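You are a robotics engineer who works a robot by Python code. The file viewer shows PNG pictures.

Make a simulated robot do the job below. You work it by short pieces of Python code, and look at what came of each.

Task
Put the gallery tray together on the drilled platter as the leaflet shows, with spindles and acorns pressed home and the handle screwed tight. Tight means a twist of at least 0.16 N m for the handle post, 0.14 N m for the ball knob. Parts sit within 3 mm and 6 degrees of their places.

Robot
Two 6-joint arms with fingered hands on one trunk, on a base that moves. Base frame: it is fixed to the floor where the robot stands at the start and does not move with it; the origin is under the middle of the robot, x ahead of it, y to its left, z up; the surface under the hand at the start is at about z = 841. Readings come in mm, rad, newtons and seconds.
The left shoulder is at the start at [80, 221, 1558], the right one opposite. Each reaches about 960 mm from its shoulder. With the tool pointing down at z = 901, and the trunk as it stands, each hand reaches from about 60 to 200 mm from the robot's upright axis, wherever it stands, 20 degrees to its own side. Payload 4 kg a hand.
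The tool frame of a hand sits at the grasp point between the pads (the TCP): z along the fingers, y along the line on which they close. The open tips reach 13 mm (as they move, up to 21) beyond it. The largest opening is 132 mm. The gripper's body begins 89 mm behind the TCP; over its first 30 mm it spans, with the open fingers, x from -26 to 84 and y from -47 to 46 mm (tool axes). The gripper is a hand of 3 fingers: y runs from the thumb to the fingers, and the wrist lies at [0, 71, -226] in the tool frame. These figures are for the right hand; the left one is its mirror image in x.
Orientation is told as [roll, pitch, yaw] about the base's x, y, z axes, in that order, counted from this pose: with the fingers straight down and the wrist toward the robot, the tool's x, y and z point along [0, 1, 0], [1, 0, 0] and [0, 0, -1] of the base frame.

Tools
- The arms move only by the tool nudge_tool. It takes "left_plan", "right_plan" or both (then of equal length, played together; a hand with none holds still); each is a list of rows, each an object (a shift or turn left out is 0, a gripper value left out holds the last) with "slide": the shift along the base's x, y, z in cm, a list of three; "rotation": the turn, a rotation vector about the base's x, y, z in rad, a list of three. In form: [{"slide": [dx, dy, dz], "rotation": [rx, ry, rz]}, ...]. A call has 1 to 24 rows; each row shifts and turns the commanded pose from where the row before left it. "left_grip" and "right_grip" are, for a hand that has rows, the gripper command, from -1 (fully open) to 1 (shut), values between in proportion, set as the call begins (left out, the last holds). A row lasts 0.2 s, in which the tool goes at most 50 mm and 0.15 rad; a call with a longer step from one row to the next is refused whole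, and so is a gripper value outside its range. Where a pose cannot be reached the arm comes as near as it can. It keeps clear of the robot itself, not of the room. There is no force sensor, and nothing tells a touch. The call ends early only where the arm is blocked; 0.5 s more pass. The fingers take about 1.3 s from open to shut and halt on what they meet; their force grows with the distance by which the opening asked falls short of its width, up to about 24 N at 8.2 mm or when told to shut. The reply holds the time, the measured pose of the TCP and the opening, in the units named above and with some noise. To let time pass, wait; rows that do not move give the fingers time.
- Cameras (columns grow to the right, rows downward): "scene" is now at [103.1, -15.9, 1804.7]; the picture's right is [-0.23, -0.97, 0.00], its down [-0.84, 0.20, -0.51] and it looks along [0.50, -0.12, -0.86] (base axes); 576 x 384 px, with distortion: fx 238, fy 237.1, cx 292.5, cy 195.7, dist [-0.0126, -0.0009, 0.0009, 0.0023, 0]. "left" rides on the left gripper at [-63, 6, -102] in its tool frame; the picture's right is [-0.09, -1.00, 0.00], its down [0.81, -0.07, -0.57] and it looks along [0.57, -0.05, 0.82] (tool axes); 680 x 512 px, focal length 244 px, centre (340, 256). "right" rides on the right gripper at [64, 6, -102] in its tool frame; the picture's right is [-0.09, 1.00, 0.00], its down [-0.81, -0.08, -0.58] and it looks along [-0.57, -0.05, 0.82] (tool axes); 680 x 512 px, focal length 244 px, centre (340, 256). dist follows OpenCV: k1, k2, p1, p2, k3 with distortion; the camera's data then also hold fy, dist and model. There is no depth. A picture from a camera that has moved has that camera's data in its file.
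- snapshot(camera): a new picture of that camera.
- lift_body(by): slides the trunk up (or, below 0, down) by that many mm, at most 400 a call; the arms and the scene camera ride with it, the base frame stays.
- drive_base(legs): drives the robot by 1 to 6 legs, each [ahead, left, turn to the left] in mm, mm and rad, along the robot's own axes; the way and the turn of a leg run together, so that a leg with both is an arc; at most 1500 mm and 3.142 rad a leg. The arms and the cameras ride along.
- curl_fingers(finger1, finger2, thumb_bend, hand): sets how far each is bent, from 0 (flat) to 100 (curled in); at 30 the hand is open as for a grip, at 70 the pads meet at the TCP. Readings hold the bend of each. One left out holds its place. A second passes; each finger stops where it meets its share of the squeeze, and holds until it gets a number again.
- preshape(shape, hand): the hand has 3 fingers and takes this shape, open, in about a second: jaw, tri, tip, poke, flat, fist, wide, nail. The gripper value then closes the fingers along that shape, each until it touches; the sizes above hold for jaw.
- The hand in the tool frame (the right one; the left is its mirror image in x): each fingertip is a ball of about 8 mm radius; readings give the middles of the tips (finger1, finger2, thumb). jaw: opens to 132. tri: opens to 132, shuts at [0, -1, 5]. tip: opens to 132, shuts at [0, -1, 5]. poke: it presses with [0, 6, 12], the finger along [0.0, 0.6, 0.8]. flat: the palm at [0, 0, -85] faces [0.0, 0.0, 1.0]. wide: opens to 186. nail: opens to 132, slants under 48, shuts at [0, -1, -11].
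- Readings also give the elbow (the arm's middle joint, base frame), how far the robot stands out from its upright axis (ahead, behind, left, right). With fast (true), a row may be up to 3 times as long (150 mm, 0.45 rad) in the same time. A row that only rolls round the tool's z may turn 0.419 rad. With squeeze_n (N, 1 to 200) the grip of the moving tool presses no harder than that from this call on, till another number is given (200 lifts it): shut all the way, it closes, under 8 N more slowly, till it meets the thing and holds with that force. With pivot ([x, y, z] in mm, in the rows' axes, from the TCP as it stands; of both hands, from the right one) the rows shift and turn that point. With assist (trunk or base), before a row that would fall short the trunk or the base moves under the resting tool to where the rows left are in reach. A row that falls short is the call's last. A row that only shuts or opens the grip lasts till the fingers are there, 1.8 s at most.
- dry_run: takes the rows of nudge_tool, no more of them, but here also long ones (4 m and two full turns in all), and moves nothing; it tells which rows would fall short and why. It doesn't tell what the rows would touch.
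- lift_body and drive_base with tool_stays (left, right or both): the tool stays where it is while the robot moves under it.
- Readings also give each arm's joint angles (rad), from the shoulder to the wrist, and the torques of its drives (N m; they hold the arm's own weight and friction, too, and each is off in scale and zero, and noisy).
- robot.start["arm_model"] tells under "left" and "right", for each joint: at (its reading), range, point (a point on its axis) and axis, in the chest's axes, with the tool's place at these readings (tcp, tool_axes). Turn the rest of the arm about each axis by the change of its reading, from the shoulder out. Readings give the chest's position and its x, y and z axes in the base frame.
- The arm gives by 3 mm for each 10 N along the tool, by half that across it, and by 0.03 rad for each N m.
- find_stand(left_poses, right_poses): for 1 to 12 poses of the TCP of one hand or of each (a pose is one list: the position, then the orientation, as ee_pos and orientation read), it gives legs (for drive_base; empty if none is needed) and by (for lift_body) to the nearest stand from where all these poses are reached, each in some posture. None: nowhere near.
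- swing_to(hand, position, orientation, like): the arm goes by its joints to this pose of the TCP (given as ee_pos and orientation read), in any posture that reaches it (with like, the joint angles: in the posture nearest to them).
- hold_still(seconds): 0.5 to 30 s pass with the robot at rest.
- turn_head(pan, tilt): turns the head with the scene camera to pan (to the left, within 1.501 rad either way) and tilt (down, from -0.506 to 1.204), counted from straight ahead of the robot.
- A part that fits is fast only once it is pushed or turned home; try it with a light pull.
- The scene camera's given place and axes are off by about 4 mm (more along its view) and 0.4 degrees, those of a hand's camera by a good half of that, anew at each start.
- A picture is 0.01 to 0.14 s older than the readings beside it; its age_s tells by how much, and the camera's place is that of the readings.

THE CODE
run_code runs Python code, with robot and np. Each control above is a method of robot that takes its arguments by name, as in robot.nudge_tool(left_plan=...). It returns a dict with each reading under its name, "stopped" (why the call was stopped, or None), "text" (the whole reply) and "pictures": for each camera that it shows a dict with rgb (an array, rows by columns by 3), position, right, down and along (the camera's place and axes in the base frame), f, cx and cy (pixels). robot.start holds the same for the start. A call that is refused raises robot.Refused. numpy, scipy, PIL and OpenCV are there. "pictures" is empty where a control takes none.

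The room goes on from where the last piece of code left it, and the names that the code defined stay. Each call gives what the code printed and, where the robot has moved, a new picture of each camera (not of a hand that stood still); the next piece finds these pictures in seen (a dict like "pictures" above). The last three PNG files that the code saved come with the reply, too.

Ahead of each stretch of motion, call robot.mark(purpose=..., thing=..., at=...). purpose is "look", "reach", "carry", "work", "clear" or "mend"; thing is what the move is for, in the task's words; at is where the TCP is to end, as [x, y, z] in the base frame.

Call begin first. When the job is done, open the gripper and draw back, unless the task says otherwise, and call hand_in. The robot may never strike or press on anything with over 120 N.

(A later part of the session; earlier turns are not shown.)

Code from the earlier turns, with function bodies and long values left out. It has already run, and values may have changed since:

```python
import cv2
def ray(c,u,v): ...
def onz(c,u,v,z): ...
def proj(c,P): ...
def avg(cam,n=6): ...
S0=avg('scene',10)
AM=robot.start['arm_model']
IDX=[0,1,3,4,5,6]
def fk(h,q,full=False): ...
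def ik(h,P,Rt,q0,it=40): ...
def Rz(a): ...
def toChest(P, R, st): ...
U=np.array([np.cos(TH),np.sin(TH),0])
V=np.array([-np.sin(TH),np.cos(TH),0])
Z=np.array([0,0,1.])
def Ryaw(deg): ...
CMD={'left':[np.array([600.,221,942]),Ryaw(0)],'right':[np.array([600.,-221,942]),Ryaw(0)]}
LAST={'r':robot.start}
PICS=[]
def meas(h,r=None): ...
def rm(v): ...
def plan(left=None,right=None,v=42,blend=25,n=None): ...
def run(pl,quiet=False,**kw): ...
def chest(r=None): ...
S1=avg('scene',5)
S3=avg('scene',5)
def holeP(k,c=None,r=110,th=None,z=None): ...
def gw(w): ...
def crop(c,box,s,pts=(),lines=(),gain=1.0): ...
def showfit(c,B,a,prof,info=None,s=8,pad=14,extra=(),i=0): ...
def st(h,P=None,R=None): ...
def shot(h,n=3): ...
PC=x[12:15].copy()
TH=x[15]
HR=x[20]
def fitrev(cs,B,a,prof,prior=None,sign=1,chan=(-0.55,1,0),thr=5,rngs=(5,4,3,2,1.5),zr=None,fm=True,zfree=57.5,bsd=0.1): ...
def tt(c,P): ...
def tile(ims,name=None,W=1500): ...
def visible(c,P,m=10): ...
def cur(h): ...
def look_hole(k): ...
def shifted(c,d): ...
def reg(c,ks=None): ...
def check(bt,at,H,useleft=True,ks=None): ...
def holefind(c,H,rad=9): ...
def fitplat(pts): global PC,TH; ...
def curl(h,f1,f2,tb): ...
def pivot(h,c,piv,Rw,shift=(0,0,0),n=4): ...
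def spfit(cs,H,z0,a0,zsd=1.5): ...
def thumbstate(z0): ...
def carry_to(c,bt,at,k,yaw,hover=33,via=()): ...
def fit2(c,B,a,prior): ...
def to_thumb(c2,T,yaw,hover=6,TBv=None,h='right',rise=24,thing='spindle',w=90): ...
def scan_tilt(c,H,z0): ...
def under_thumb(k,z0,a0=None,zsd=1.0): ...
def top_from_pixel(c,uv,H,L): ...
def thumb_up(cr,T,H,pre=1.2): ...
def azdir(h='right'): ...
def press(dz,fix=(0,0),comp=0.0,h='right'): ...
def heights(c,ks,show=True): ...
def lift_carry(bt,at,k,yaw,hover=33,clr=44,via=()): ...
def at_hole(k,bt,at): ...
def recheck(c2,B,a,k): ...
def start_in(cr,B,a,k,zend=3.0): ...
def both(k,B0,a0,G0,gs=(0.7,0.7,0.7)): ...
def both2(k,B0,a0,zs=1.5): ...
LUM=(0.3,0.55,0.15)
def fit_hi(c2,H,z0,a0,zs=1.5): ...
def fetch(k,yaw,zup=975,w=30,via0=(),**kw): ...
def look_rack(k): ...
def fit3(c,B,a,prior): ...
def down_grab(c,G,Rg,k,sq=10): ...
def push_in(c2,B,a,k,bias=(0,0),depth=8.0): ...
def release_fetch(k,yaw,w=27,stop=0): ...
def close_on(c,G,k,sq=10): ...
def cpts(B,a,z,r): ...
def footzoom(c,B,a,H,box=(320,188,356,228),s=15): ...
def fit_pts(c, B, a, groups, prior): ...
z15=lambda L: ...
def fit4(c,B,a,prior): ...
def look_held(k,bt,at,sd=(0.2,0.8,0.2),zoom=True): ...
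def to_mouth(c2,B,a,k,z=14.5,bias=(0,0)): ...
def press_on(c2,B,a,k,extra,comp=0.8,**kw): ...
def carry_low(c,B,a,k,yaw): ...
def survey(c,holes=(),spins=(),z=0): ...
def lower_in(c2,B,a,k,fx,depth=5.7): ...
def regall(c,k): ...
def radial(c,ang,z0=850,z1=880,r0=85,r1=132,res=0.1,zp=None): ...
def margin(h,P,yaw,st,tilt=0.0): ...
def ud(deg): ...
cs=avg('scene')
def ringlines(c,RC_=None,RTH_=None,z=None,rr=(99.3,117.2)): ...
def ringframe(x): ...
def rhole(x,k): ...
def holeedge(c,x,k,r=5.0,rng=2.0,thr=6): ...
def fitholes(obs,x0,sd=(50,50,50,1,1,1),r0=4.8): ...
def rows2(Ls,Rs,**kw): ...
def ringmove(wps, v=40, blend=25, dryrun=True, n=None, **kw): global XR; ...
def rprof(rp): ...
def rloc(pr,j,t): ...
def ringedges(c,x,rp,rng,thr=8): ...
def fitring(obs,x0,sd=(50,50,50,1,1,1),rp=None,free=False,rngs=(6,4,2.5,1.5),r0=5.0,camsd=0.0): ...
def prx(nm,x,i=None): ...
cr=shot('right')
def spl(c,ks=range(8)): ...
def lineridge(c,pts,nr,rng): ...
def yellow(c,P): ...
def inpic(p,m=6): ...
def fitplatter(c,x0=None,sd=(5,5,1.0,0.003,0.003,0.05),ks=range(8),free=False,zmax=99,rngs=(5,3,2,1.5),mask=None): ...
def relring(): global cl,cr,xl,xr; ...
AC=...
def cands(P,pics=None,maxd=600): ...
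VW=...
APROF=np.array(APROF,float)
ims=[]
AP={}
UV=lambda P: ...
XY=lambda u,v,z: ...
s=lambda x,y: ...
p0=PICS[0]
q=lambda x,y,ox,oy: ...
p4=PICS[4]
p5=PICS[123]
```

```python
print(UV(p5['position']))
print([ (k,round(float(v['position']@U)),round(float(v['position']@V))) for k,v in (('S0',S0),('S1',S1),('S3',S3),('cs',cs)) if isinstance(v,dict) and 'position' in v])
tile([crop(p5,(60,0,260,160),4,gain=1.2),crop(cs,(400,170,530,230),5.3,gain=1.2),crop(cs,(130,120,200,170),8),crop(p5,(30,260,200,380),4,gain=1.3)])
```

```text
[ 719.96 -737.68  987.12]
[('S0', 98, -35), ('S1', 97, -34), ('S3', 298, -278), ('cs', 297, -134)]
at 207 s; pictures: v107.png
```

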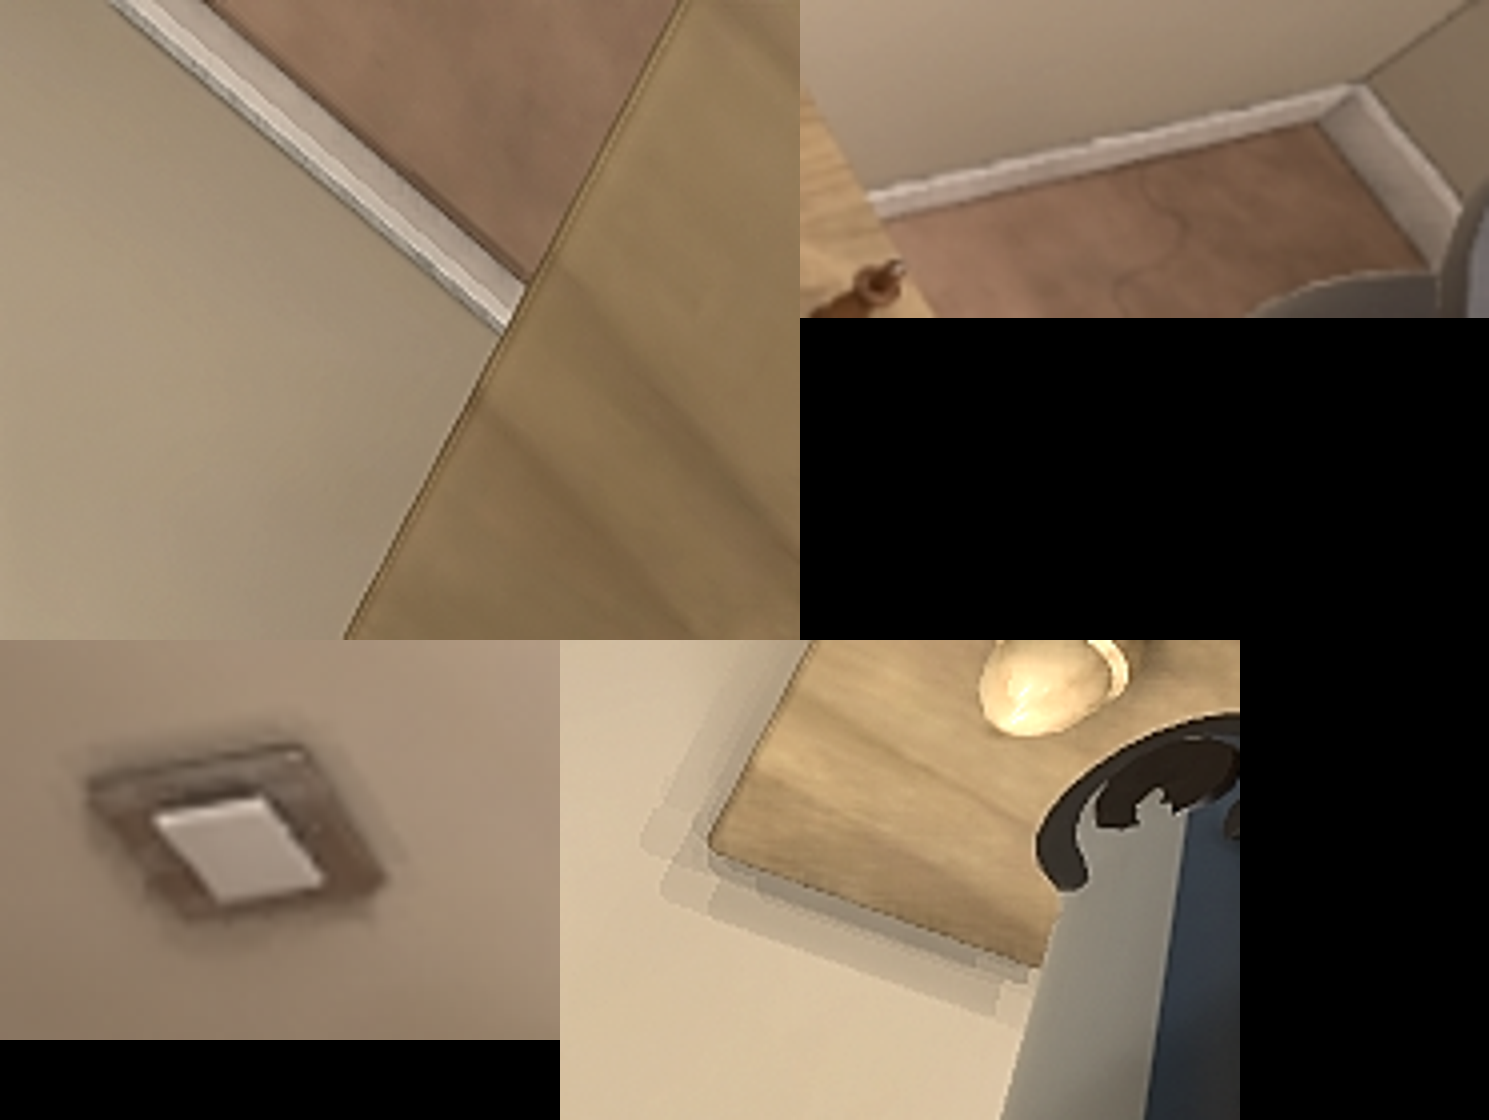

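```python
f1=lambda x,y:(60+(x+0.5)/4-0.5,(y+0.5)/4-0.5)
for nm,pp in (('floor',[(213,0),(527,284)]),('wall',[(113,0),(503,333)])):
    for z in (0,80,120): print(nm,z,[UV(onz(p5,*f1(*p),z)).round(0)[:2] for p in pp])
f2=lambda x,y:(400+(x-800+0.5)/5.3-0.5,170+(y+0.5)/5.3-0.5)
for nm,pp in (('floor',[(888,219),(1315,122)]),('wall',[(870,192),(1358,82)])):
    for z in (0,80,120): print('scene',nm,z,[UV(onz(cs,*f2(*p),z)).round(0)[:2] for p in pp])
tile([crop(S0,(120,100,320,240),3.6),crop(S3,(80,100,280,240),3.6)])
```

```text
floor 0 [array([  944., -1258.]), array([  947., -1041.])]
floor 80 [array([  925., -1216.]), array([  929., -1017.])]
floor 120 [array([  916., -1195.]), array([  920., -1004.])]
wall 0 [array([  989., -1303.]), array([  989., -1040.])]
wall 80 [array([  967., -1257.]), array([  968., -1016.])]
wall 120 [array([  956., -1234.]), array([  957., -1004.])]
scene floor 0 [array([  961., -1375.]), array([  962., -2173.])]
scene floor 80 [array([  932., -1320.]), array([  932., -2082.])]
scene floor 120 [array([  917., -1293.]), array([  918., -2037.])]
scene wall 0 [array([ 1013., -1371.]), array([ 1016., -2300.])]
scene wall 80 [array([  981., -1316.]), array([  984., -2204.])]
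scene wall 120 [array([  965., -1289.]), array([  968., -2156.])]
at 207 s; pictures: v108.png
```

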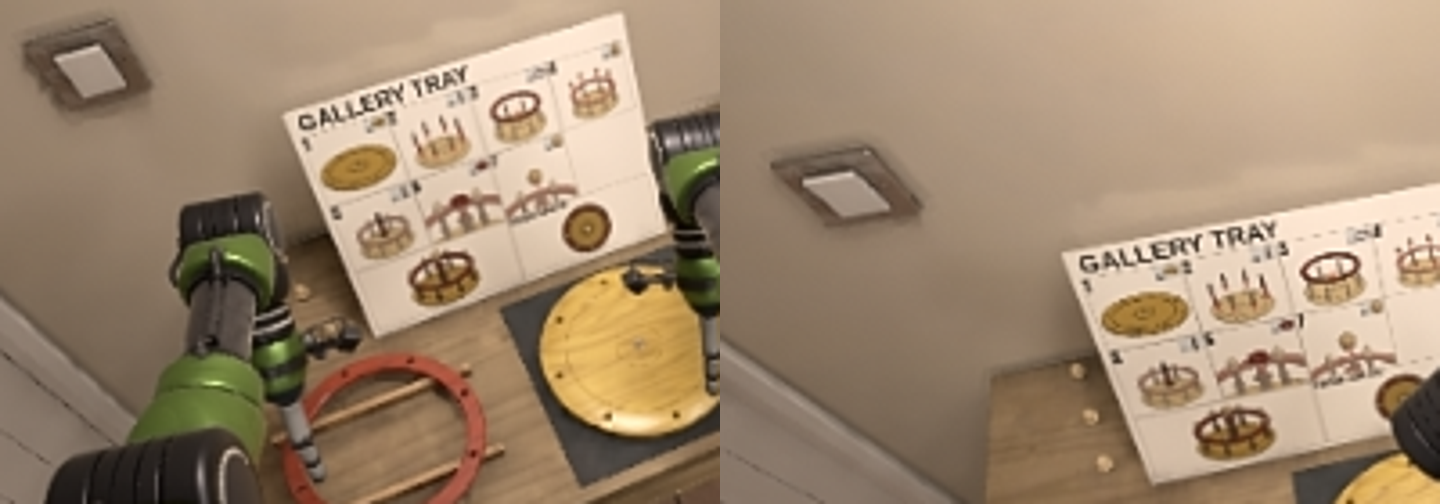

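```python
print(IDX);print(AM['left']['range'],AM['left']['point'],AM['left']['axis'])
cs2=avg('scene')
tile([crop(cs2,(220,160,380,290),9)])
```

```text
[0, 1, 3, 4, 5, 6]
[[-1.8675, 1.8675], [-1.15192, 2.16421], [0.0, 0.0], [0.03491, 2.56563], [-2.86234, 2.86234], [-2.00713, 2.00713], [-3.00197, 3.00197]] [[74.0, 220.8, 104.0], [74.4, 220.8, 0.4], [144.9, 220.8, -87.3], [338.9, 220.9, -268.1], [436.3, 220.9, -330.7], [662.4, 220.9, -385.4], [617.8, 220.9, -439.4]] [[-0.0036, 0.0, 1.0], [0.0, -1.0, 0.0], [0.0, 0.0, 0.0], [0.0, -1.0, 0.0], [-0.972, 0.0, 0.2351], [0.0, -1.0, 0.0], [0.6365, 0.0, 0.7712]]
at 207 s; pictures: v109.png
```

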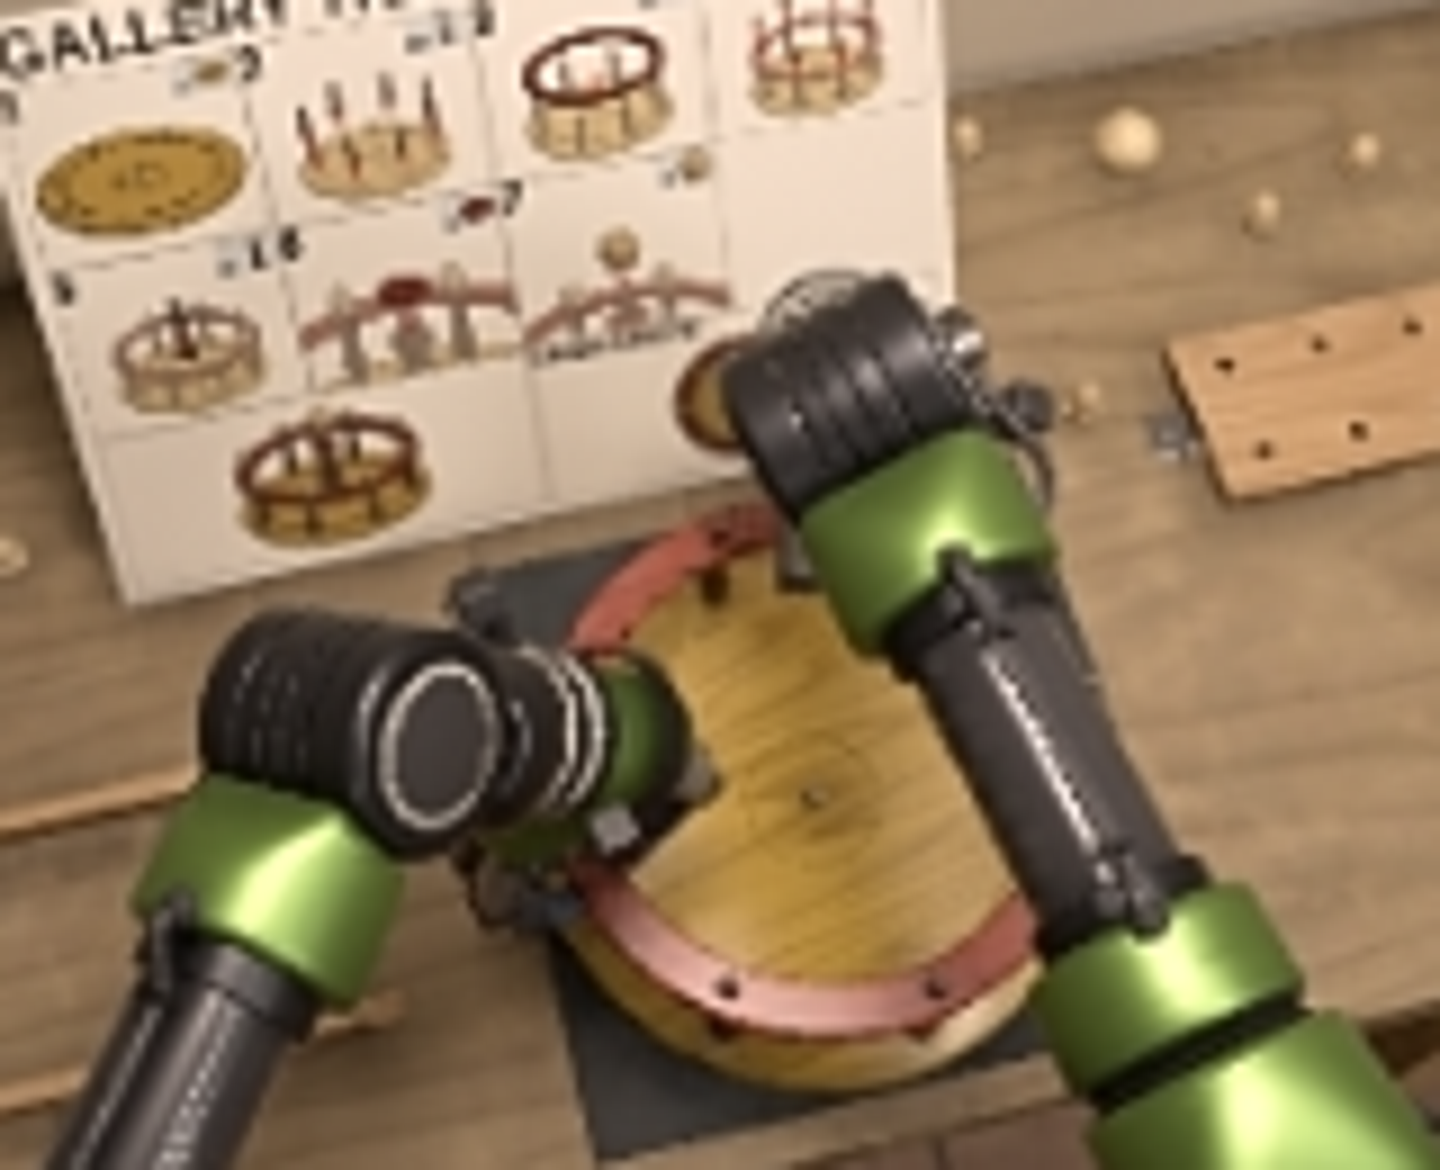

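```python
def cyl(P,a,r,h0,h1,n=20,m=4):
    a=a/np.linalg.norm(a);e=np.cross(a,[0.31,0.52,0.79]);e/=np.linalg.norm(e);f=np.cross(a,e);t=np.linspace(0,2*np.pi,n+1)
    return [P+a*hh+r*(np.cos(t)[:,None]*e+np.sin(t)[:,None]*f) for hh in np.linspace(h0,h1,m)]
def armrings(h,q,P,R,cpos,A,opening=30):
    p,Rt,pts,axs=fk(h,q,True);pts=cpos+pts@A.T;axs=axs@A.T;p=cpos+A@p;pts=pts+(P-p)
    W=pts[4];fa=W-pts[3];fa/=np.linalg.norm(fa);sx=1 if h=='right' else -1
    L=cyl(W,axs[4],39,-39,39,m=5)                       # wrist housing
    L+=cyl(W,-fa,42,45,75,m=2)+cyl(W,-fa,28,95,200,m=5)+cyl(W,-fa,42,205,300,m=4)
    a7=pts[5]-W;a7/=np.linalg.norm(a7);L+=cyl(W,a7,34,45,100,m=4)
    T=lambda X:P+(np.array(X,float)*[sx,1,1])@R.T
    for z in (-89,-112,-138): L.append(T([(x,y,z) for x,y in ((-28,-47),(0,-47),(28,-47),(28,0),(28,47),(0,47),(-28,47),(-28,0),(-28,-47))]))
    L+=cyl(T((64,6,-102)),R@np.array([-0.57*sx,-0.05,0.82]),17,-26,4,m=2)
    o=opening/2
    for x,sg in ((12,1),(-12,1),(0,-1)):
        for (y,z,r) in ((o+8,5,8),(o+27,-15,9.5),(50+(o-8)*0.4+(2 if sg<0 else 0),-48,12)):
            L+=cyl(T((x,sg*y,z)),R[:,0],r,-9,9,n=10,m=2)
    return L
cp,A_=chest();lines=[]
for h in ('left','right'):
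    P,R=meas(h);lines+=[proj(cs2,l) for l in armrings(h,LAST['r'][h+'_joint angles'],P,R,cp,A_,20)]
tile([crop(cs2,(220,160,380,290),9,lines=lines)])
P,R=meas('right');l2=[proj(cr,l) for l in armrings('right',LAST['r']['right_joint angles'],cr['tp'],cr['tR'],cp,A_,20)[-18:]]
tile([crop(cr,(100,150,620,512),2.5,lines=l2,gain=1.3)])
```

```text
at 207 s; pictures: v110.png, v111.png
```

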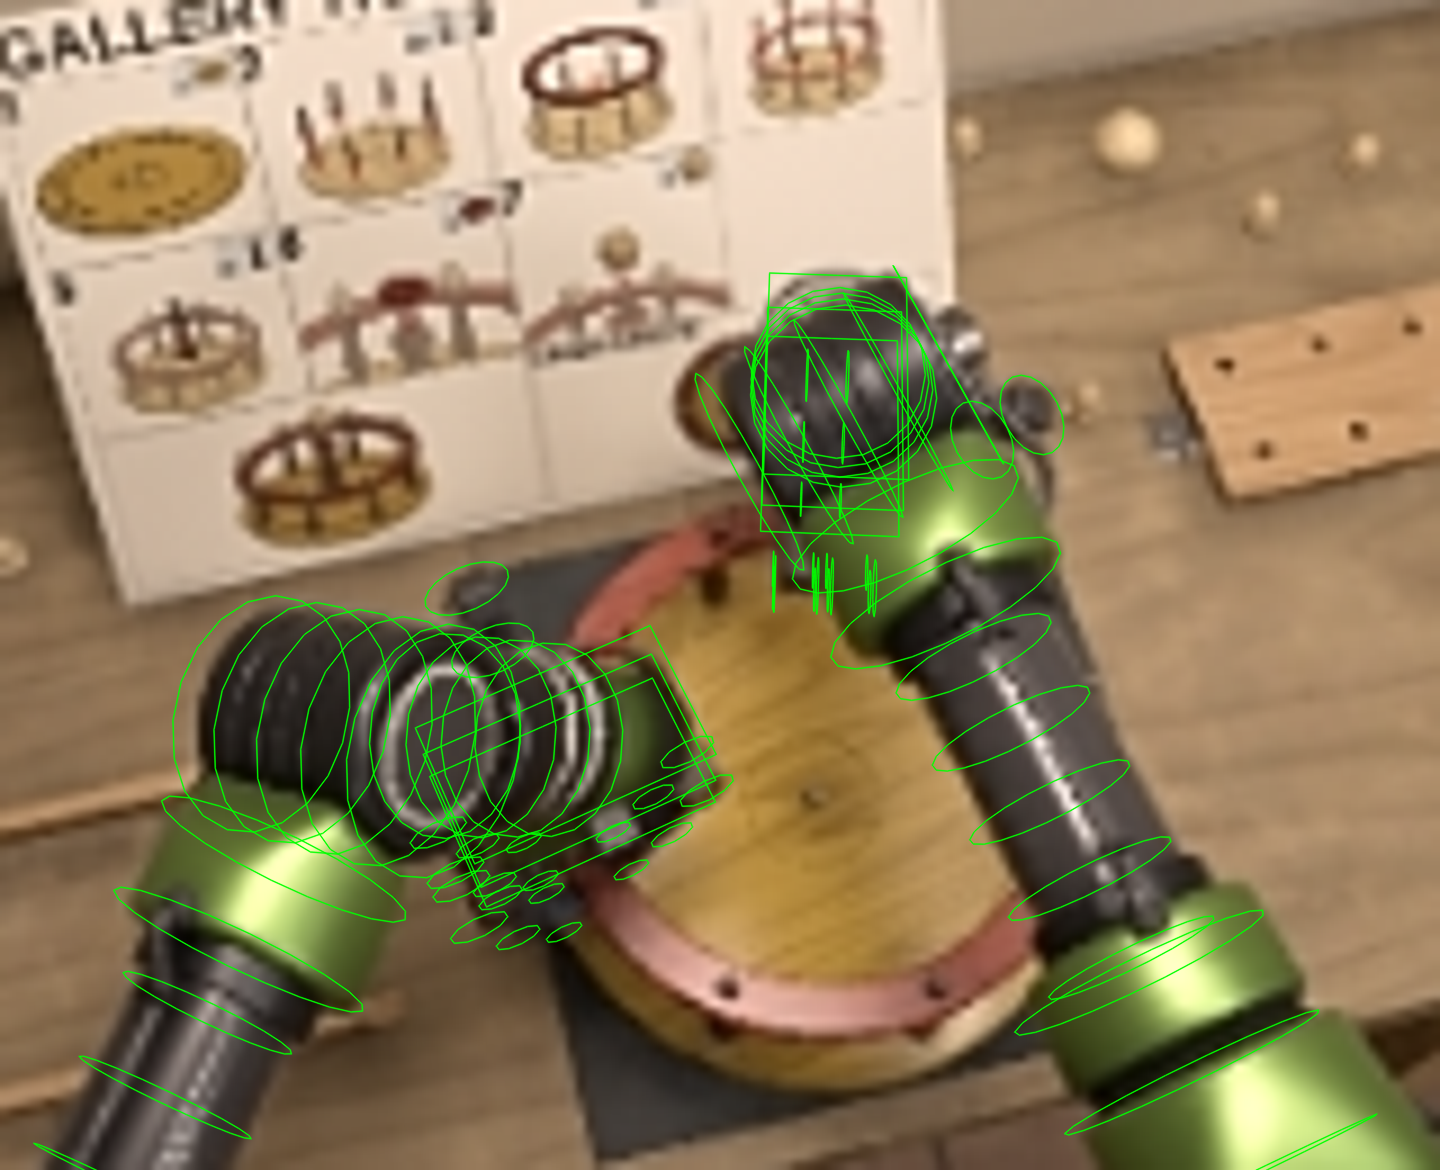

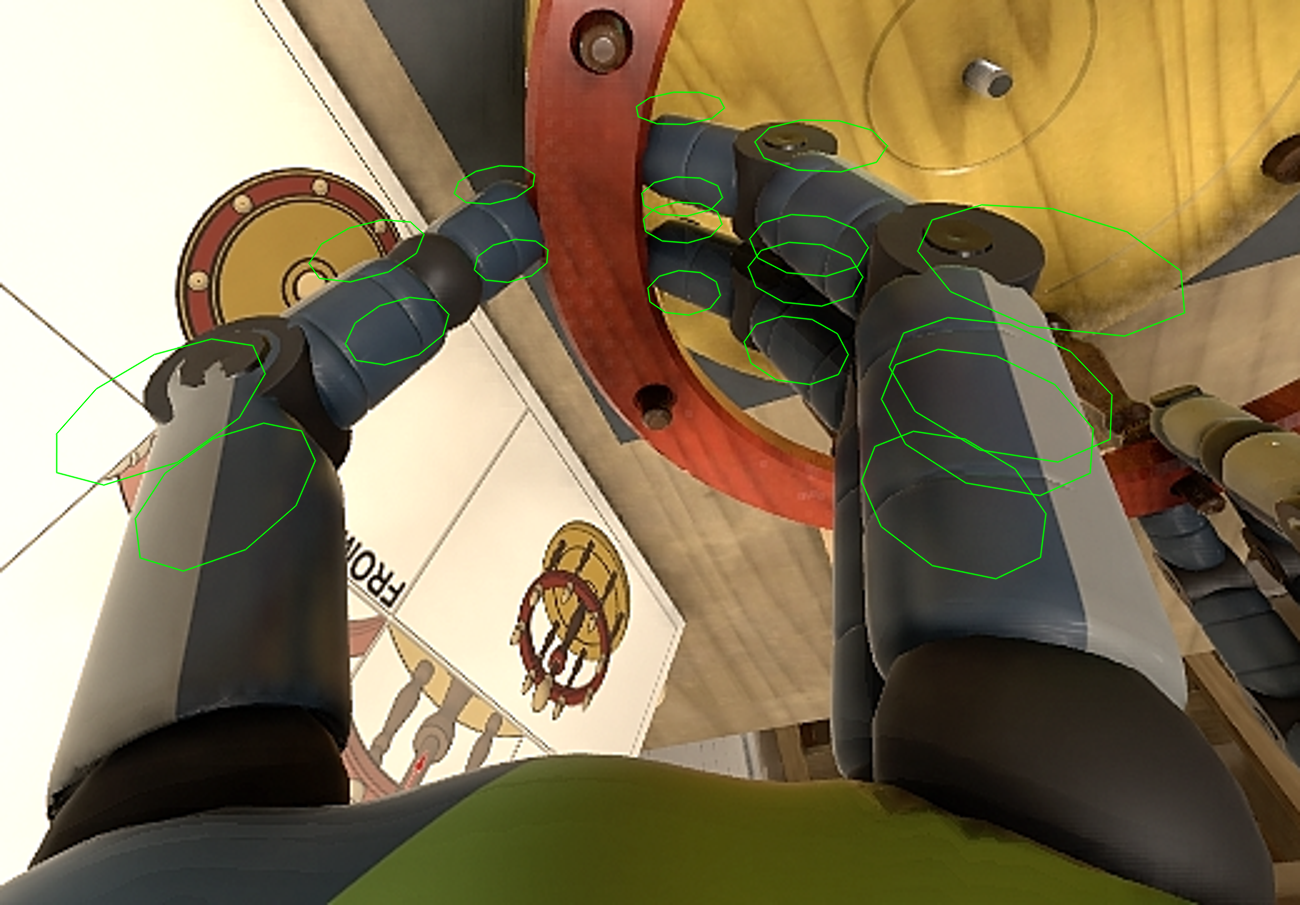

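```python
def onx(c,u,v,x):
    d=c['tR'].T@ray(c,u,v);o=tt(c,c['position']);return o+d*(x-o[0])/d[0]
g=lambda x,y:(100+x/2.5,150+y/2.5)
print('thumbPIP',onx(cr,*g(222,352),10),onx(cr,*g(146,400),10),'fPIP',onx(cr,*g(958,240),21),onx(cr,*g(1043,256),21),'fDIP',onx(cr,*g(786,140),20),onx(cr,*g(836,146),20))
def armpts(h,q,P,R,stn,opening=28):
    Rb=Rz(stn[2]);cpos=np.array([stn[0],stn[1],stn[3]])+Rb@np.array([6.3,0,0])
    p,Rt,pts,axs=fk(h,q,True);pts=cpos+pts@Rb.T;axs=axs@Rb.T
    W=pts[4];fa=W-pts[3];fa/=np.linalg.norm(fa);sx=1 if h=='right' else -1
    L=cyl(W,axs[4],39,-39,39,m=5)+cyl(W,axs[4],15,-50,50,m=2)
    L+=cyl(W,-fa,45,45,75,m=2)+cyl(W,-fa,34,95,200,m=5)+cyl(W,-fa,45,205,300,m=4)
    a7=pts[5]-W;a7/=np.linalg.norm(a7);L+=cyl(W,a7,34,45,110,m=4)
    T=lambda X:P+(np.array(X,float)*[sx,1,1])@R.T
    for z in (-89,-112,-138): L.append(T([(x,y,z) for x,y in ((-28,-38),(-18,-47),(0,-47),(18,-47),(28,-38),(28,0),(28,38),(18,47),(0,47),(-18,47),(-28,38),(-28,0))]))
    L+=cyl(T((64,6,-102)),R@np.array([-0.57*sx,-0.05,0.82]),17,-22,4,m=2)
    o=opening/2
    for x,sg in ((12,1),(-12,1),(0,-1)):
        for (y,z,r,w) in ((o+8,5,7.5,4),(o+24,-14,8,7),(45+(o-10)*0.5+(2 if sg<0 else 0),-44,9,10)):
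            L+=cyl(T((x,sg*y,z)),R[:,0],r,-w,w,n=10,m=2)
    return np.vstack(L)
WALL=962.
def clear(pts):
    u=pts@U;v=pts@V;z=pts[:,2]
    wall=WALL-u.max()
    s_=(u-760)*0.5+(z-841)*0.866;n_=-(u-760)*0.866+(z-841)*0.5
    d=np.sqrt(np.maximum(0,np.maximum(-s_,s_-312))**2+np.maximum(0,np.maximum(-400-v,v-20))**2+np.maximum(0,np.abs(n_+2)-2)**2)
    return wall,d.min()
def ikw(h,P,R,stn,side=1,q0=None):
    p,Rc=toChest(P,R,stn);sg=1 if h=='right' else -1
    if q0 is None:
        az=np.arctan2(p[1]+221*sg,p[0]-74);rel=(np.arctan2(Rc[1,1],Rc[0,1])-az+np.pi)%(2*np.pi)-np.pi
        if side and np.sign(rel)!=side and abs(rel)>2.4: rel+=side*2*np.pi
        q0=np.array([-az*sg,0.2,0,1.5,-0.6*np.sin(rel)*sg,-1.5,np.clip(-rel*sg*0.95,-2.95,2.95)])
    q,e=ik(h,p,Rc,q0,60);rg=np.array(AM[h]['range']);mg=np.minimum(q-rg[:,0],rg[:,1]-q);mg[3]=min(mg[3],q[3]-0.15)
    return (mg[IDX].min() if e<2e-3 else -e),q
def Rlean(yaw,ax,ay): return Ryaw(yaw)@rm(np.radians([ax,ay,0]))
AP['L1']=XY(797.5,72.2,841);AP['L2']=XY(865,89,841);AP['L3']=XY(931.5,103,841)
AP['R1']=np.array([830.2,-311.2,841]);AP['R2']=np.array([939.9,-423.9,841])
GA=np.array([0,3.3,4.5])
def tipsz(R): return [-(R@(np.array(t)-GA))[2]*-1 for t in ((12,11,5),(-12,11,5),(0,-11.5,3))]
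def search(h,nm,stn,yaws,side,need=6):
    out=[]
    for yaw in yaws:
        best=None
        for ax in range(-24,25,4):
            for ay in range(-24,25,4):
                R=Rlean(yaw,ax,ay);tz=tipsz(R);cost=max(tz)-min(tz)+0.02*np.hypot(ax,ay)
                if best and cost>=best[0]: continue
                P=AP[nm]+[0,0,13]-R@GA
                if (P+R@[0,71,-226])@U>WALL-45: continue
                m,q=ikw(h,P,R,stn,side)
                if m<0.04: continue
                w,l=clear(armpts(h,q,P,R,stn))
                if w>=need and l>=need+4: best=(cost,ax,ay,round(m,2),round(w),round(l),np.round(tz,1))
        if best: print(h,nm,yaw,best)
stn=(215.9,-80.7,0.185,1440)
import time;t0=time.time()
search('right','R5',stn,range(90,171,10),1);print(time.time()-t0)
```

```text
thumbPIP [ 10.   -48.58 -40.45] [ 10.   -54.21 -48.53] fPIP [ 21.    44.42 -43.29] [ 21.    51.3  -47.46] fDIP [ 20.    33.29 -10.97] [ 20.    39.92 -14.66]
right R5 90 (np.float64(7.877090404502021), -20, -8, np.float64(0.29), 15, 12, array([ 0.5,  3.8, -3.7]))
right R5 100 (np.float64(7.877090404502021), -20, -8, np.float64(0.2), 20, 17, array([ 0.5,  3.8, -3.7]))
right R5 110 (np.float64(7.139522370235035), -16, -12, np.float64(0.48), 17, 12, array([-0.8,  4.1, -2.6]))
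right R5 120 (np.float64(6.966786751852839), -12, -16, np.float64(0.63), 15, 16, array([-2.2,  4.4, -1.6]))
right R5 130 (np.float64(8.608483439816048), 0, -20, np.float64(0.84), 12, 14, array([-4.6,  3.6,  1.4]))
right R5 140 (np.float64(8.648739397364306), 8, -16, np.float64(0.88), 6, 12, array([-4.8,  1.8,  3.5]))
right R5 150 (np.float64(13.166778821367478), 16, -24, np.float64(0.79), 7, 29, array([-7.3,  2.3,  5.3]))
right R5 160 (np.float64(15.958870738160158), 24, -24, np.float64(0.46), 6, 31, array([-8.2,  1.3,  7.1]))
6.995297193527222
at 207 s; pictures: none, as the robot has not moved
```

```python
def search2(h,nm,stn,yaws,side,need=5,needl=8):
    for yaw in yaws:
        L=[]
        for ax in range(-24,25,2):
            for ay in range(-24,25,2):
                R=Rlean(yaw,ax,ay);tz=tipsz(R);L.append((max(tz)-min(tz)+0.08*np.hypot(ax,ay),ax,ay,R,tz))
        L.sort(key=lambda a:a[0]);q=None
        for cost,ax,ay,R,tz in L:
            if cost>12: break
            P=AP[nm]+[0,0,13]-R@GA
            if (P+R@[0,71,-226])@U>WALL-42 or (P+R@[64*(1 if h=='right' else -1),6,-102])@U>WALL-17: continue
            m,q=ikw(h,P,R,stn,side)
            if m<0.04: continue
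            w,l=clear(armpts(h,q,P,R,stn))
            if w>=need and l>=needl: print(h,nm,yaw,'cost',round(cost,1),(ax,ay),'m',round(m,2),'wall',round(w),'leaf',round(l),np.round(tz,1));break
search2('right','R5',stn,range(100,146,5),1)
search2('left','L3',stn,list(range(230,311,10)),-1)
search2('left','L3',stn,list(range(130,181,10)),1)
```

```text
right R5 100 cost 8.3 (-18, -8) m 0.25 wall 20 leaf 9 [ 0.3  3.5 -3.1]
right R5 105 cost 8.3 (-18, -8) m 0.22 wall 16 leaf 12 [ 0.3  3.5 -3.1]
right R5 110 cost 7.8 (-16, -10) m 0.39 wall 14 leaf 9 [-0.4  3.7 -2.6]
right R5 115 cost 7.4 (-16, -8) m 0.23 wall 6 leaf 9 [-0.   3.3 -2.6]
right R5 120 cost 7.2 (-12, -14) m 0.58 wall 12 leaf 11 [-1.8  4.  -1.6]
right R5 125 cost 7.2 (-10, -14) m 0.61 wall 8 leaf 11 [-2.   3.7 -1.1]
right R5 130 cost 7.0 (-6, -14) m 0.67 wall 6 leaf 9 [-2.6  3.2 -0.1]
right R5 135 cost 8.9 (0, -18) m 0.82 wall 7 leaf 14 [-4.2  3.2  1.4]
right R5 140 cost 9.4 (6, -18) m 0.88 wall 6 leaf 16 [-5.   2.4  2.9]
right R5 145 cost 11.1 (10, -18) m 0.86 wall 5 leaf 21 [-5.5  1.9  3.9]
left L3 250 cost 8.9 (4, 18) m 0.85 wall 5 leaf 17 [ 2.7 -4.7  2.4]
left L3 260 cost 7.0 (-4, 14) m 0.7 wall 8 leaf 10 [ 2.9 -2.9  0.4]
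left L3 270 cost 5.3 (-10, 10) m 0.52 wall 8 leaf 13 [ 2.9 -1.2 -1.1]
left L3 280 cost 5.0 (-12, 6) m 0.23 wall 11 leaf 13 [ 2.4 -0.1 -1.6]
left L3 290 cost 6.0 (-14, 6) m 0.17 wall 8 leaf 17 [ 2.6  0.1 -2.1]
left L3 300 cost 8.3 (-16, 12) m 0.53 wall 5 leaf 15 [ 4.1 -0.8 -2.6]
left L3 130 cost 11.7 (6, -24) m 0.93 wall 5 leaf 31 [-6.1  3.6  2.9]
at 207 s; pictures: none, as the robot has not moved
```

```python
def okyaws(h,Pt,stn,side,lo=0,hi=360,mm=0.06,need=10):
    out=[]
    for yaw in range(lo,hi,10):
        R=Ryaw(yaw);P=Pt-R@GA;m,q=ikw(h,P,R,stn,side)
        if m<mm or np.sign(q[6])*(-1 if h=='right' else 1)!=side: continue
        w,l=clear(armpts(h,q,P,R,stn))
        if w>=need and l>=need: out.append(yaw)
    return out
def rng_(L):
    if not L: return '-'
    s=[[L[0],L[0]]]
    for a in L[1:]:
        if a==s[-1][1]+10: s[-1][1]=a
        else: s.append([a,a])
    return ' '.join(f'{a}..{b}' for a,b in s)
for cz in (1480,1440):
    stn=(215.9,-80.7,0.185,cz);print('chest',cz)
    for nm in ('R1','R2','R3','R4'): print(nm,rng_(okyaws('right',AP[nm]+[0,0,13],stn,1,0,230)))
    for nm in ('L1','L2'): print(nm,'+',rng_(okyaws('left',AP[nm]+[0,0,13],stn,1,0,230)),'-',rng_(okyaws('left',AP[nm]+[0,0,13],stn,-1,130,370)))
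    for k in range(8):
        Pt=holeP(k,PC,HR,TH,927.5+13)
        print(k,round(np.degrees(TH)+45*k),'R+',rng_(okyaws('right',Pt,stn,1,0,240)),'| L+',rng_(okyaws('left',Pt,stn,1,0,200)),'| L-',rng_(okyaws('left',Pt,stn,-1,100,350)))
```

```text
chest 1480
R1 50..160
R2 100..160
R3 -
R4 -
L1 + 170..180 - 200..230
L2 + 120..180 - 200..250
0 20 R+ 110..190 | L+ 40..140 | L- 160..260
1 65 R+ 120..200 | L+ 60..140 | L- 170..250
2 110 R+ 140..210 | L+ 60..130 | L- 160..240
3 155 R+ 140..210 | L+ 50..120 | L- 150..220
4 200 R+ 120..190 | L+ 40..110 | L- 140..220
5 245 R+ 100..170 | L+ 30..110 | L- 140..230
6 290 R+ 100..170 | L+ 10..120 | L- 150..260
7 335 R+ 100..180 | L+ 10..130 | L- 160..270 300..300
chest 1440
R1 70..160
R2 80..150
R3 120..150
R4 -
L1 + 170..170 - 200..230
L2 + 70..70 120..180 - 200..250
0 20 R+ 120..190 | L+ 50..140 | L- 170..250
1 65 R+ 130..200 | L+ 70..140 | L- 170..240
2 110 R+ 140..210 | L+ 70..130 | L- 160..230
3 155 R+ 150..210 | L+ 60..120 | L- 150..220
4 200 R+ 130..190 | L+ 40..110 | L- 140..210
5 245 R+ 110..170 | L+ 40..110 | L- 140..220
6 290 R+ 110..170 | L+ 30..120 | L- 150..240
7 335 R+ 110..180 | L+ 40..130 | L- 160..250
at 207 s; pictures: none, as the robot has not moved
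```

```python
def stand(): 
    x,y,h=LAST['r']['robot x, y, heading'];return (x,y,h,chest()[0][2])
def worldfk(h,q,stn):
    Rb=Rz(stn[2]);cpos=np.array([stn[0],stn[1],stn[3]])+Rb@np.array([6.3,0,0]);p,R=fk(h,q);return cpos+Rb@p,Rb@R
s0=stand()
Pa=meas('left')[0]+[-5,15,65];m,qa=ikw('left',Pa,Ryaw(112),s0,q0=LAST['r']['left_joint angles']);print(m,qa)
for Pb,yw in ((XY(600,70,995),215),(XY(680,72,995),215),(XY(797,72,985),215)):
    m,qb=ikw('left',Pb,Ryaw(yw),s0,-1);print('end',m,qb)
    for t in np.linspace(0,1,9):
        q=qa*(1-t)+qb*t;P,R=worldfk('left',q,s0);pts=armpts('left',q,P,R,s0,40)
        print('  ',round(t,2),UV(P).round(0),'tilt',round(np.degrees(np.arccos(-R[2,2]))),np.round(clear(pts)),'minz',round(pts[:,2].min()),'minV',round((pts@V).min()))
for cz in (1480,1460):
    search2('left','L3',(s0[0],s0[1],s0[2],cz),[270,280],-1);search2('right','R5',(s0[0],s0[1],s0[2],cz),[120,130],1)
    for dv in (-120,-170):
        sn=(s0[0]+dv*V[0],s0[1]+dv*V[1],s0[2],cz);print(cz,dv,[(nm,rng_(okyaws('right',AP[nm]+[0,0,13],sn,1,0,230))) for nm in ('R2','R3','R4')])
```

```text
0.6249195113380881 [-0.59 -0.15  0.    1.94  0.49 -1.29  2.34]
end 0.47959119151044316 [-0.22 -0.32  0.    2.09 -0.43 -1.22 -2.46]
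code146:11: RuntimeWarning: invalid value encountered in arccos
  print('  ',round(t,2),UV(P).round(0),'tilt',round(np.degrees(np.arccos(-R[2,2]))),np.round(clear(pts)),'minz',round(pts[:,2].min()),'minV',round((pts@V).min()))
Traceback (most recent call last):
  File "code146", line 11, in <module>
    print('  ',round(t,2),UV(P).round(0),'tilt',round(np.degrees(np.arccos(-R[2,2]))),np.round(clear(pts)),'minz',round(pts[:,2].min()),'minV',round((pts@V).min()))
                                                ~~~~~^^^^^^^^^^^^^^^^^^^^^^^^^^^^^^^^
ValueError: cannot convert float NaN to integer
at 207 s; pictures: none, as the robot has not moved
```

```python
for Pb,yw in ((XY(600,70,995),215),(XY(680,72,995),215),(XY(797,72,985),215)):
    m,qb=ikw('left',Pb,Ryaw(yw),s0,-1);print('end',m,qb)
    for t in np.linspace(0,1,9):
        q=qa*(1-t)+qb*t;P,R=worldfk('left',q,s0);pts=armpts('left',q,P,R,s0,40)
        print('  ',round(t,2),UV(P).round(0),'tilt',round(np.degrees(np.arccos(min(1,-R[2,2])))),np.round(clear(pts)),'minz',round(pts[:,2].min()),'minV',round((pts@V).min()))
for cz in (1480,1460):
    search2('left','L3',(s0[0],s0[1],s0[2],cz),[270,280],-1);search2('right','R5',(s0[0],s0[1],s0[2],cz),[120,130],1)
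    for dv in (-120,-170):
        sn=(s0[0]+dv*V[0],s0[1]+dv*V[1],s0[2],cz);print(cz,dv,[(nm,rng_(okyaws('right',AP[nm]+[0,0,13],sn,1,0,230))) for nm in ('R2','R3','R4')])
```

```text
end 0.47959119151044316 [-0.22 -0.32  0.    2.09 -0.43 -1.22 -2.46]
   0.0 [ 560. -150.  993.] tilt 0 [314. 228.] minz 980 minV -211
   0.12 [ 633. -110. 1002.] tilt 26 [295. 170.] minz 984 minV -176
   0.25 [ 689.  -92. 1032.] tilt 49 [244. 140.] minz 1006 minV -158
   0.38 [ 716.  -93. 1063.] tilt 64 [221. 134.] minz 1023 minV -157
   0.5 [ 716. -102. 1076.] tilt 70 [220. 137.] minz 1031 minV -137
   0.62 [ 694. -101. 1064.] tilt 65 [248. 145.] minz 1024 minV -135
   0.75 [ 661.  -74. 1034.] tilt 49 [281. 154.] minz 1008 minV -108
   0.88 [ 627.  -15. 1004.] tilt 26 [294. 165.] minz 986 minV -58
   1.0 [600.  70. 995.] tilt 0 [302. 189.] minz 983 minV -11
end 0.4765419156112163 [-0.16 -0.1   0.    1.9  -0.39 -1.22 -2.53]
   0.0 [ 560. -150.  993.] tilt 0 [314. 228.] minz 980 minV -211
   0.12 [ 644. -114. 1003.] tilt 26 [285. 161.] minz 985 minV -180
   0.25 [ 710.  -98. 1035.] tilt 49 [223. 123.] minz 1009 minV -163
   0.38 [ 748. -101. 1066.] tilt 65 [190. 109.] minz 1026 minV -164
   0.5 [ 757. -110. 1080.] tilt 71 [179. 103.] minz 1035 minV -144
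   0.62 [ 745. -109. 1067.] tilt 65 [197. 101.] minz 1027 minV -142
   0.75 [ 722.  -80. 1036.] tilt 49 [219. 102.] minz 1010 minV -113
   0.88 [ 698.  -17. 1005.] tilt 26 [223. 104.] minz 987 minV -60
   1.0 [680.  72. 995.] tilt 0 [222. 127.] minz 983 minV -9
end 0.46655342527374444 [-0.12  0.2   0.    1.51 -0.38 -1.13 -2.54]
   0.0 [ 560. -150.  993.] tilt 0 [314. 228.] minz 980 minV -211
   0.12 [ 658. -120. 1000.] tilt 26 [271. 147.] minz 982 minV -185
   0.25 [ 738. -107. 1028.] tilt 49 [194.  95.] minz 1002 minV -173
   0.38 [ 792. -112. 1058.] tilt 65 [146.  67.] minz 1017 minV -177
   0.5 [ 817. -122. 1070.] tilt 72 [119.  46.] minz 1025 minV -158
   0.62 [ 821. -120. 1057.] tilt 66 [121.  31.] minz 1016 minV -154
   0.75 [ 812.  -89. 1025.] tilt 50 [129.  19.] minz 999 minV -123
   0.88 [802. -23. 994.] tilt 27 [119.   9.] minz 976 minV -66
   1.0 [797.  72. 985.] tilt 0 [105.  55.] minz 973 minV -9
left L3 270 cost 6.2 (-10, 12) m 0.26 wall 11 leaf 15 [ 3.3 -1.6 -1.1]
left L3 280 cost 6.6 (-12, 12) m 0.16 wall 14 leaf 13 [ 3.6 -1.4 -1.6]
right R5 120 cost 7.2 (-12, -14) m 0.25 wall 12 leaf 12 [-1.8  4.  -1.6]
right R5 130 cost 8.0 (-6, -16) m 0.48 wall 7 leaf 12 [-3.   3.6 -0.1]
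1480 -120 [('R2', '80..170'), ('R3', '110..160'), ('R4', '130..150')]
1480 -170 [('R2', '70..170'), ('R3', '100..160'), ('R4', '110..160')]
left L3 270 cost 5.3 (-10, 10) m 0.37 wall 8 leaf 13 [ 2.9 -1.2 -1.1]
left L3 280 cost 6.0 (-12, 10) m 0.31 wall 14 leaf 13 [ 3.2 -1.  -1.6]
right R5 120 cost 7.2 (-12, -14) m 0.46 wall 12 leaf 12 [-1.8  4.  -1.6]
right R5 130 cost 7.9 (-4, -16) m 0.64 wall 8 leaf 8 [-3.3  3.4  0.4]
1460 -120 [('R2', '70..160'), ('R3', '100..160'), ('R4', '120..150')]
1460 -170 [('R2', '60..170'), ('R3', '90..160'), ('R4', '100..160')]
at 207 s; pictures: none, as the robot has not moved
```

```python
robot.mark(purpose='clear',thing='ring',at=[733.6,-167.7,985.])
rows2([(0,0,0)],[(0,0,0)],left_grip=gw(34),right_grip=gw(34))
st('left');st('right')
PL,RL=CMD['left'][0].copy(),CMD['left'][1].copy();PR,RR=CMD['right'][0].copy(),CMD['right'][1].copy()
G1=AP['R1']+[0,0,13]-Ryaw(150)@GA
pl=plan(left=[(PL+[0,0,68],RL)],right=[(PR+[0,0,58],RR),(np.r_[G1[:2],984],Ryaw(150))],v=40,blend=22)
t=robot.dry_run(**pl)['text'];print(t[:60])
if 'every row' in t:
    run(pl)
    robot.mark(purpose='reach',thing='acorn',at=[float(x) for x in AP['L1']+[0,0,17.5]])
    Pb=XY(715,72,992);m,qb=ikw('left',Pb,Ryaw(215),stand(),-1)
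    r=robot.swing_to(hand='left',position=[float(x) for x in Pb],orientation=[0,0,float(np.radians(215-360))],like=[float(x) for x in qb]);LAST['r']=r;print(r['text'][:400]);print(r['left_joint angles'],qb)
    CMD['left']=[Pb.copy(),Ryaw(215)];st('left');st('right')
```

```text
t=207.7 left [583.2 -56.  927. ] aim-off [-1.97  2.19  0.37] w=35.2 tips [[-12.4, 25.0, 4.5], [11.5, 25.0, 4.7], [-0.4, -25.7, 4.1]]
t=207.7 right [ 733.8 -166.1  925.9] aim-off [ 0.58  0.46 -0.43] w=33.5 tips [[12.0, 24.2, 4.8], [-12.4, 24.3, 3.9], [-0.4, -24.7, 3.4]]
every row is in reach
left fingertips at the last pose, as n
t=209.9 left pos [584.3 -57.4 997.5] err [-0.87  0.79  2.87] rot err(mrad) [ 4.52 -0.2   0.94] w 35.8 stopped: None
t=209.9 right pos [ 833.3 -315.6  983.9] err [ 0.24 -2.75 -0.1 ] rot err(mrad) [4.1  1.11 5.  ] w 33.6 stopped: None
time: 215.7
left_ee_pos: [689.0, 206.3, 992.3]
left_orientation: [-0.001, -0.006, -2.528]
left_grip_width: 35.5
left_shape: jaw
left_bend: [60.0, 60.0, 59.0]
left_fingertips: [[-12.4, 25.0, 4.5], [11.5, 25.0, 4.7], [-0.4, -25.7, 4.1]]
left_joint angles: [-0.159, -0.014, 0.0, 1.799, -0.386, -1.203, -2.529]
left_joint torques: [-2.05, 9.3, 0.83, 9.01, -0.56, 0.14, -0.23]
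left_elbow: [286.3, 154.9, 1
[-0.159, -0.014, 0.0, 1.799, -0.386, -1.203, -2.529] [-0.15 -0.01  0.    1.8  -0.38 -1.2  -2.54]
t=215.7 left [689.  206.3 992.3] aim-off [0.51 0.4  0.3 ] w=35.5 tips [[-12.4, 25.0, 4.5], [11.5, 25.0, 4.7], [-0.4, -25.7, 4.1]]
t=215.7 right [ 833.4 -315.7  984. ] aim-off [ 0.34 -2.85  0.  ] w=33.6 tips [[12.0, 24.2, 4.8], [-11.3, 24.8, 4.9], [-0.4, -24.7, 3.4]]
at 216 s; pictures: scene, right, left
```

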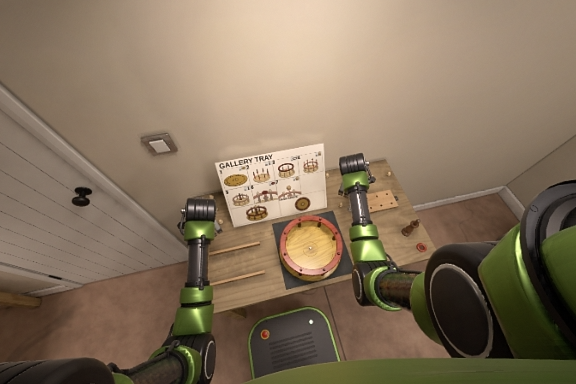

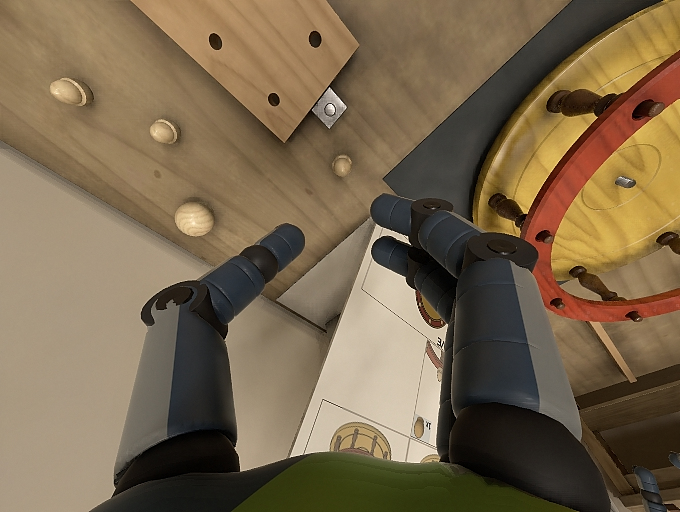

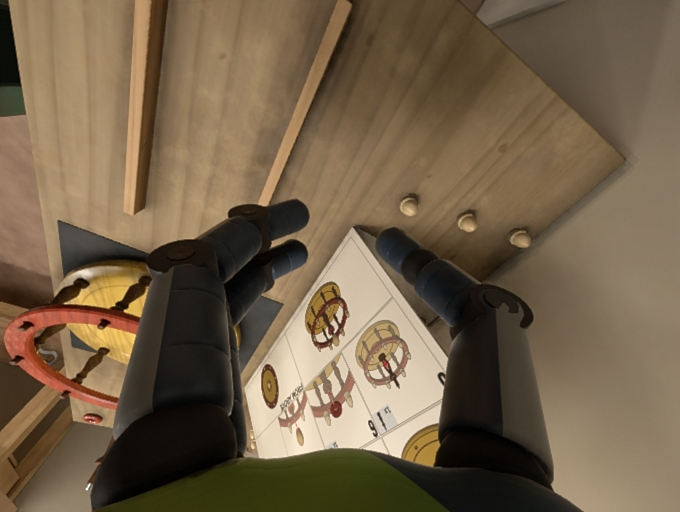

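```python
cl_hi=shot('left');cr_hi=shot('right')
def afit(cs_,B,zsd=0.3,zr=(7,30),rngs=(6,4,3,2,1.5),asd=0.002,fm=True,a=Z,thr=5):
    z0=B[2]
    return fitrev(cs_,B,a,APROF,prior=lambda b,aa:np.r_[(b[2]-z0)/zsd,(aa-a)[:2]/asd],sign=-1,chan=LUM,thr=thr,rngs=rngs,zr=zr,fm=fm,zfree=100)
for nm,c in (('L1',cl_hi),('L2',cl_hi),('L3',cl_hi),('R1',cr_hi),('R2',cr_hi),('R3',cr_hi)):
    b,a,i=afit([c],np.r_[AP[nm][:2],841]);print(nm,b,b-AP[nm],i['n'],round(i['rms'],2))
def lift(by,**kw):
    off={h:(meas(h)[0]-CMD[h][0],meas(h)[1]@CMD[h][1].T) for h in CMD}
    r=robot.lift_body(by=by,**kw);LAST['r']=r
    for h in CMD: P,R=meas(h);CMD[h]=[P-off[h][0],off[h][1].T@R]
    print(r['stopped'],r['chest position']);st('left');st('right')
robot.mark(purpose='reach',thing='acorn',at=[float(x) for x in G1])
lift(-96)
cl=shot('left');cr=shot('right');ims=[]
for nm,c,c2 in (('L1',cl,cl_hi),('L2',cl,cl_hi),('L3',cl,cl_hi),('R1',cr,cr_hi),('R2',cr,cr_hi)):
    if not visible(c,AP[nm]): continue
    b,a,i=afit([c],np.r_[AP[nm][:2],841]);print(nm,b,b-AP[nm],i['n'],round(i['rms'],2));ims.append(showfit(c,b,a,APROF,i,8,10))
    b,a,i=afit([c,c2],np.r_[AP[nm][:2],841],zsd=5);print('    both',b,i['n'],round(i['rms'],2))
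tile(ims)
```

```text
L1 [771.18 219.67 840.99] [ 1.72 -2.03 -0.01] 26 0.31
L2 [835.11 249.28 840.99] [ 2.54 -1.68 -0.01] 32 0.33
L3 [900.06 277.66 841.01] [4.84 0.38 0.01] 32 0.22
R1 [ 831.16 -311.97  841.01] [ 0.96 -0.77  0.01] 31 0.3
R2 [ 940.28 -425.04  841.02] [ 0.38 -1.14  0.02] 39 0.21
R3 [ 974.87 -484.57  841.03] [-0.02 -0.91  0.02] 55 0.3
None [220.7, -78.0, 1462.0]
t=217.4 left [688.3 205.  895.9] aim-off [0.51 0.4  0.3 ] w=35.5 tips [[-12.4, 25.0, 4.5], [11.5, 25.0, 4.7], [-0.4, -25.7, 4.1]]
t=217.4 right [ 833.3 -314.9  889.5] aim-off [ 0.34 -2.85  0.  ] w=33.6 tips [[12.0, 24.2, 4.8], [-11.3, 24.8, 4.9], [-0.4, -24.7, 3.4]]
L1 [760.38 222.73 841.  ] [-9.08  1.03 -0.  ] 8 0.54
    both [772.23 219.37 839.01] 29 0.27
L2 [834.2  249.62 840.98] [ 1.63 -1.34 -0.02] 43 0.34
    both [837.67 249.18 838.18] 73 0.34
L3 [898.62 277.78 841.05] [3.4  0.49 0.05] 53 0.33
    both [901.08 277.94 839.79] 83 0.3
R1 [ 830.57 -311.03  841.06] [0.37 0.17 0.06] 48 0.21
    both [ 830.08 -311.93  842.99] 76 0.3
R2 [ 939.64 -424.43  841.11] [-0.26 -0.53  0.11] 81 0.38
    both [ 940.73 -424.95  840.19] 119 0.35
at 217 s; pictures: scene, right, left, v112.png
```

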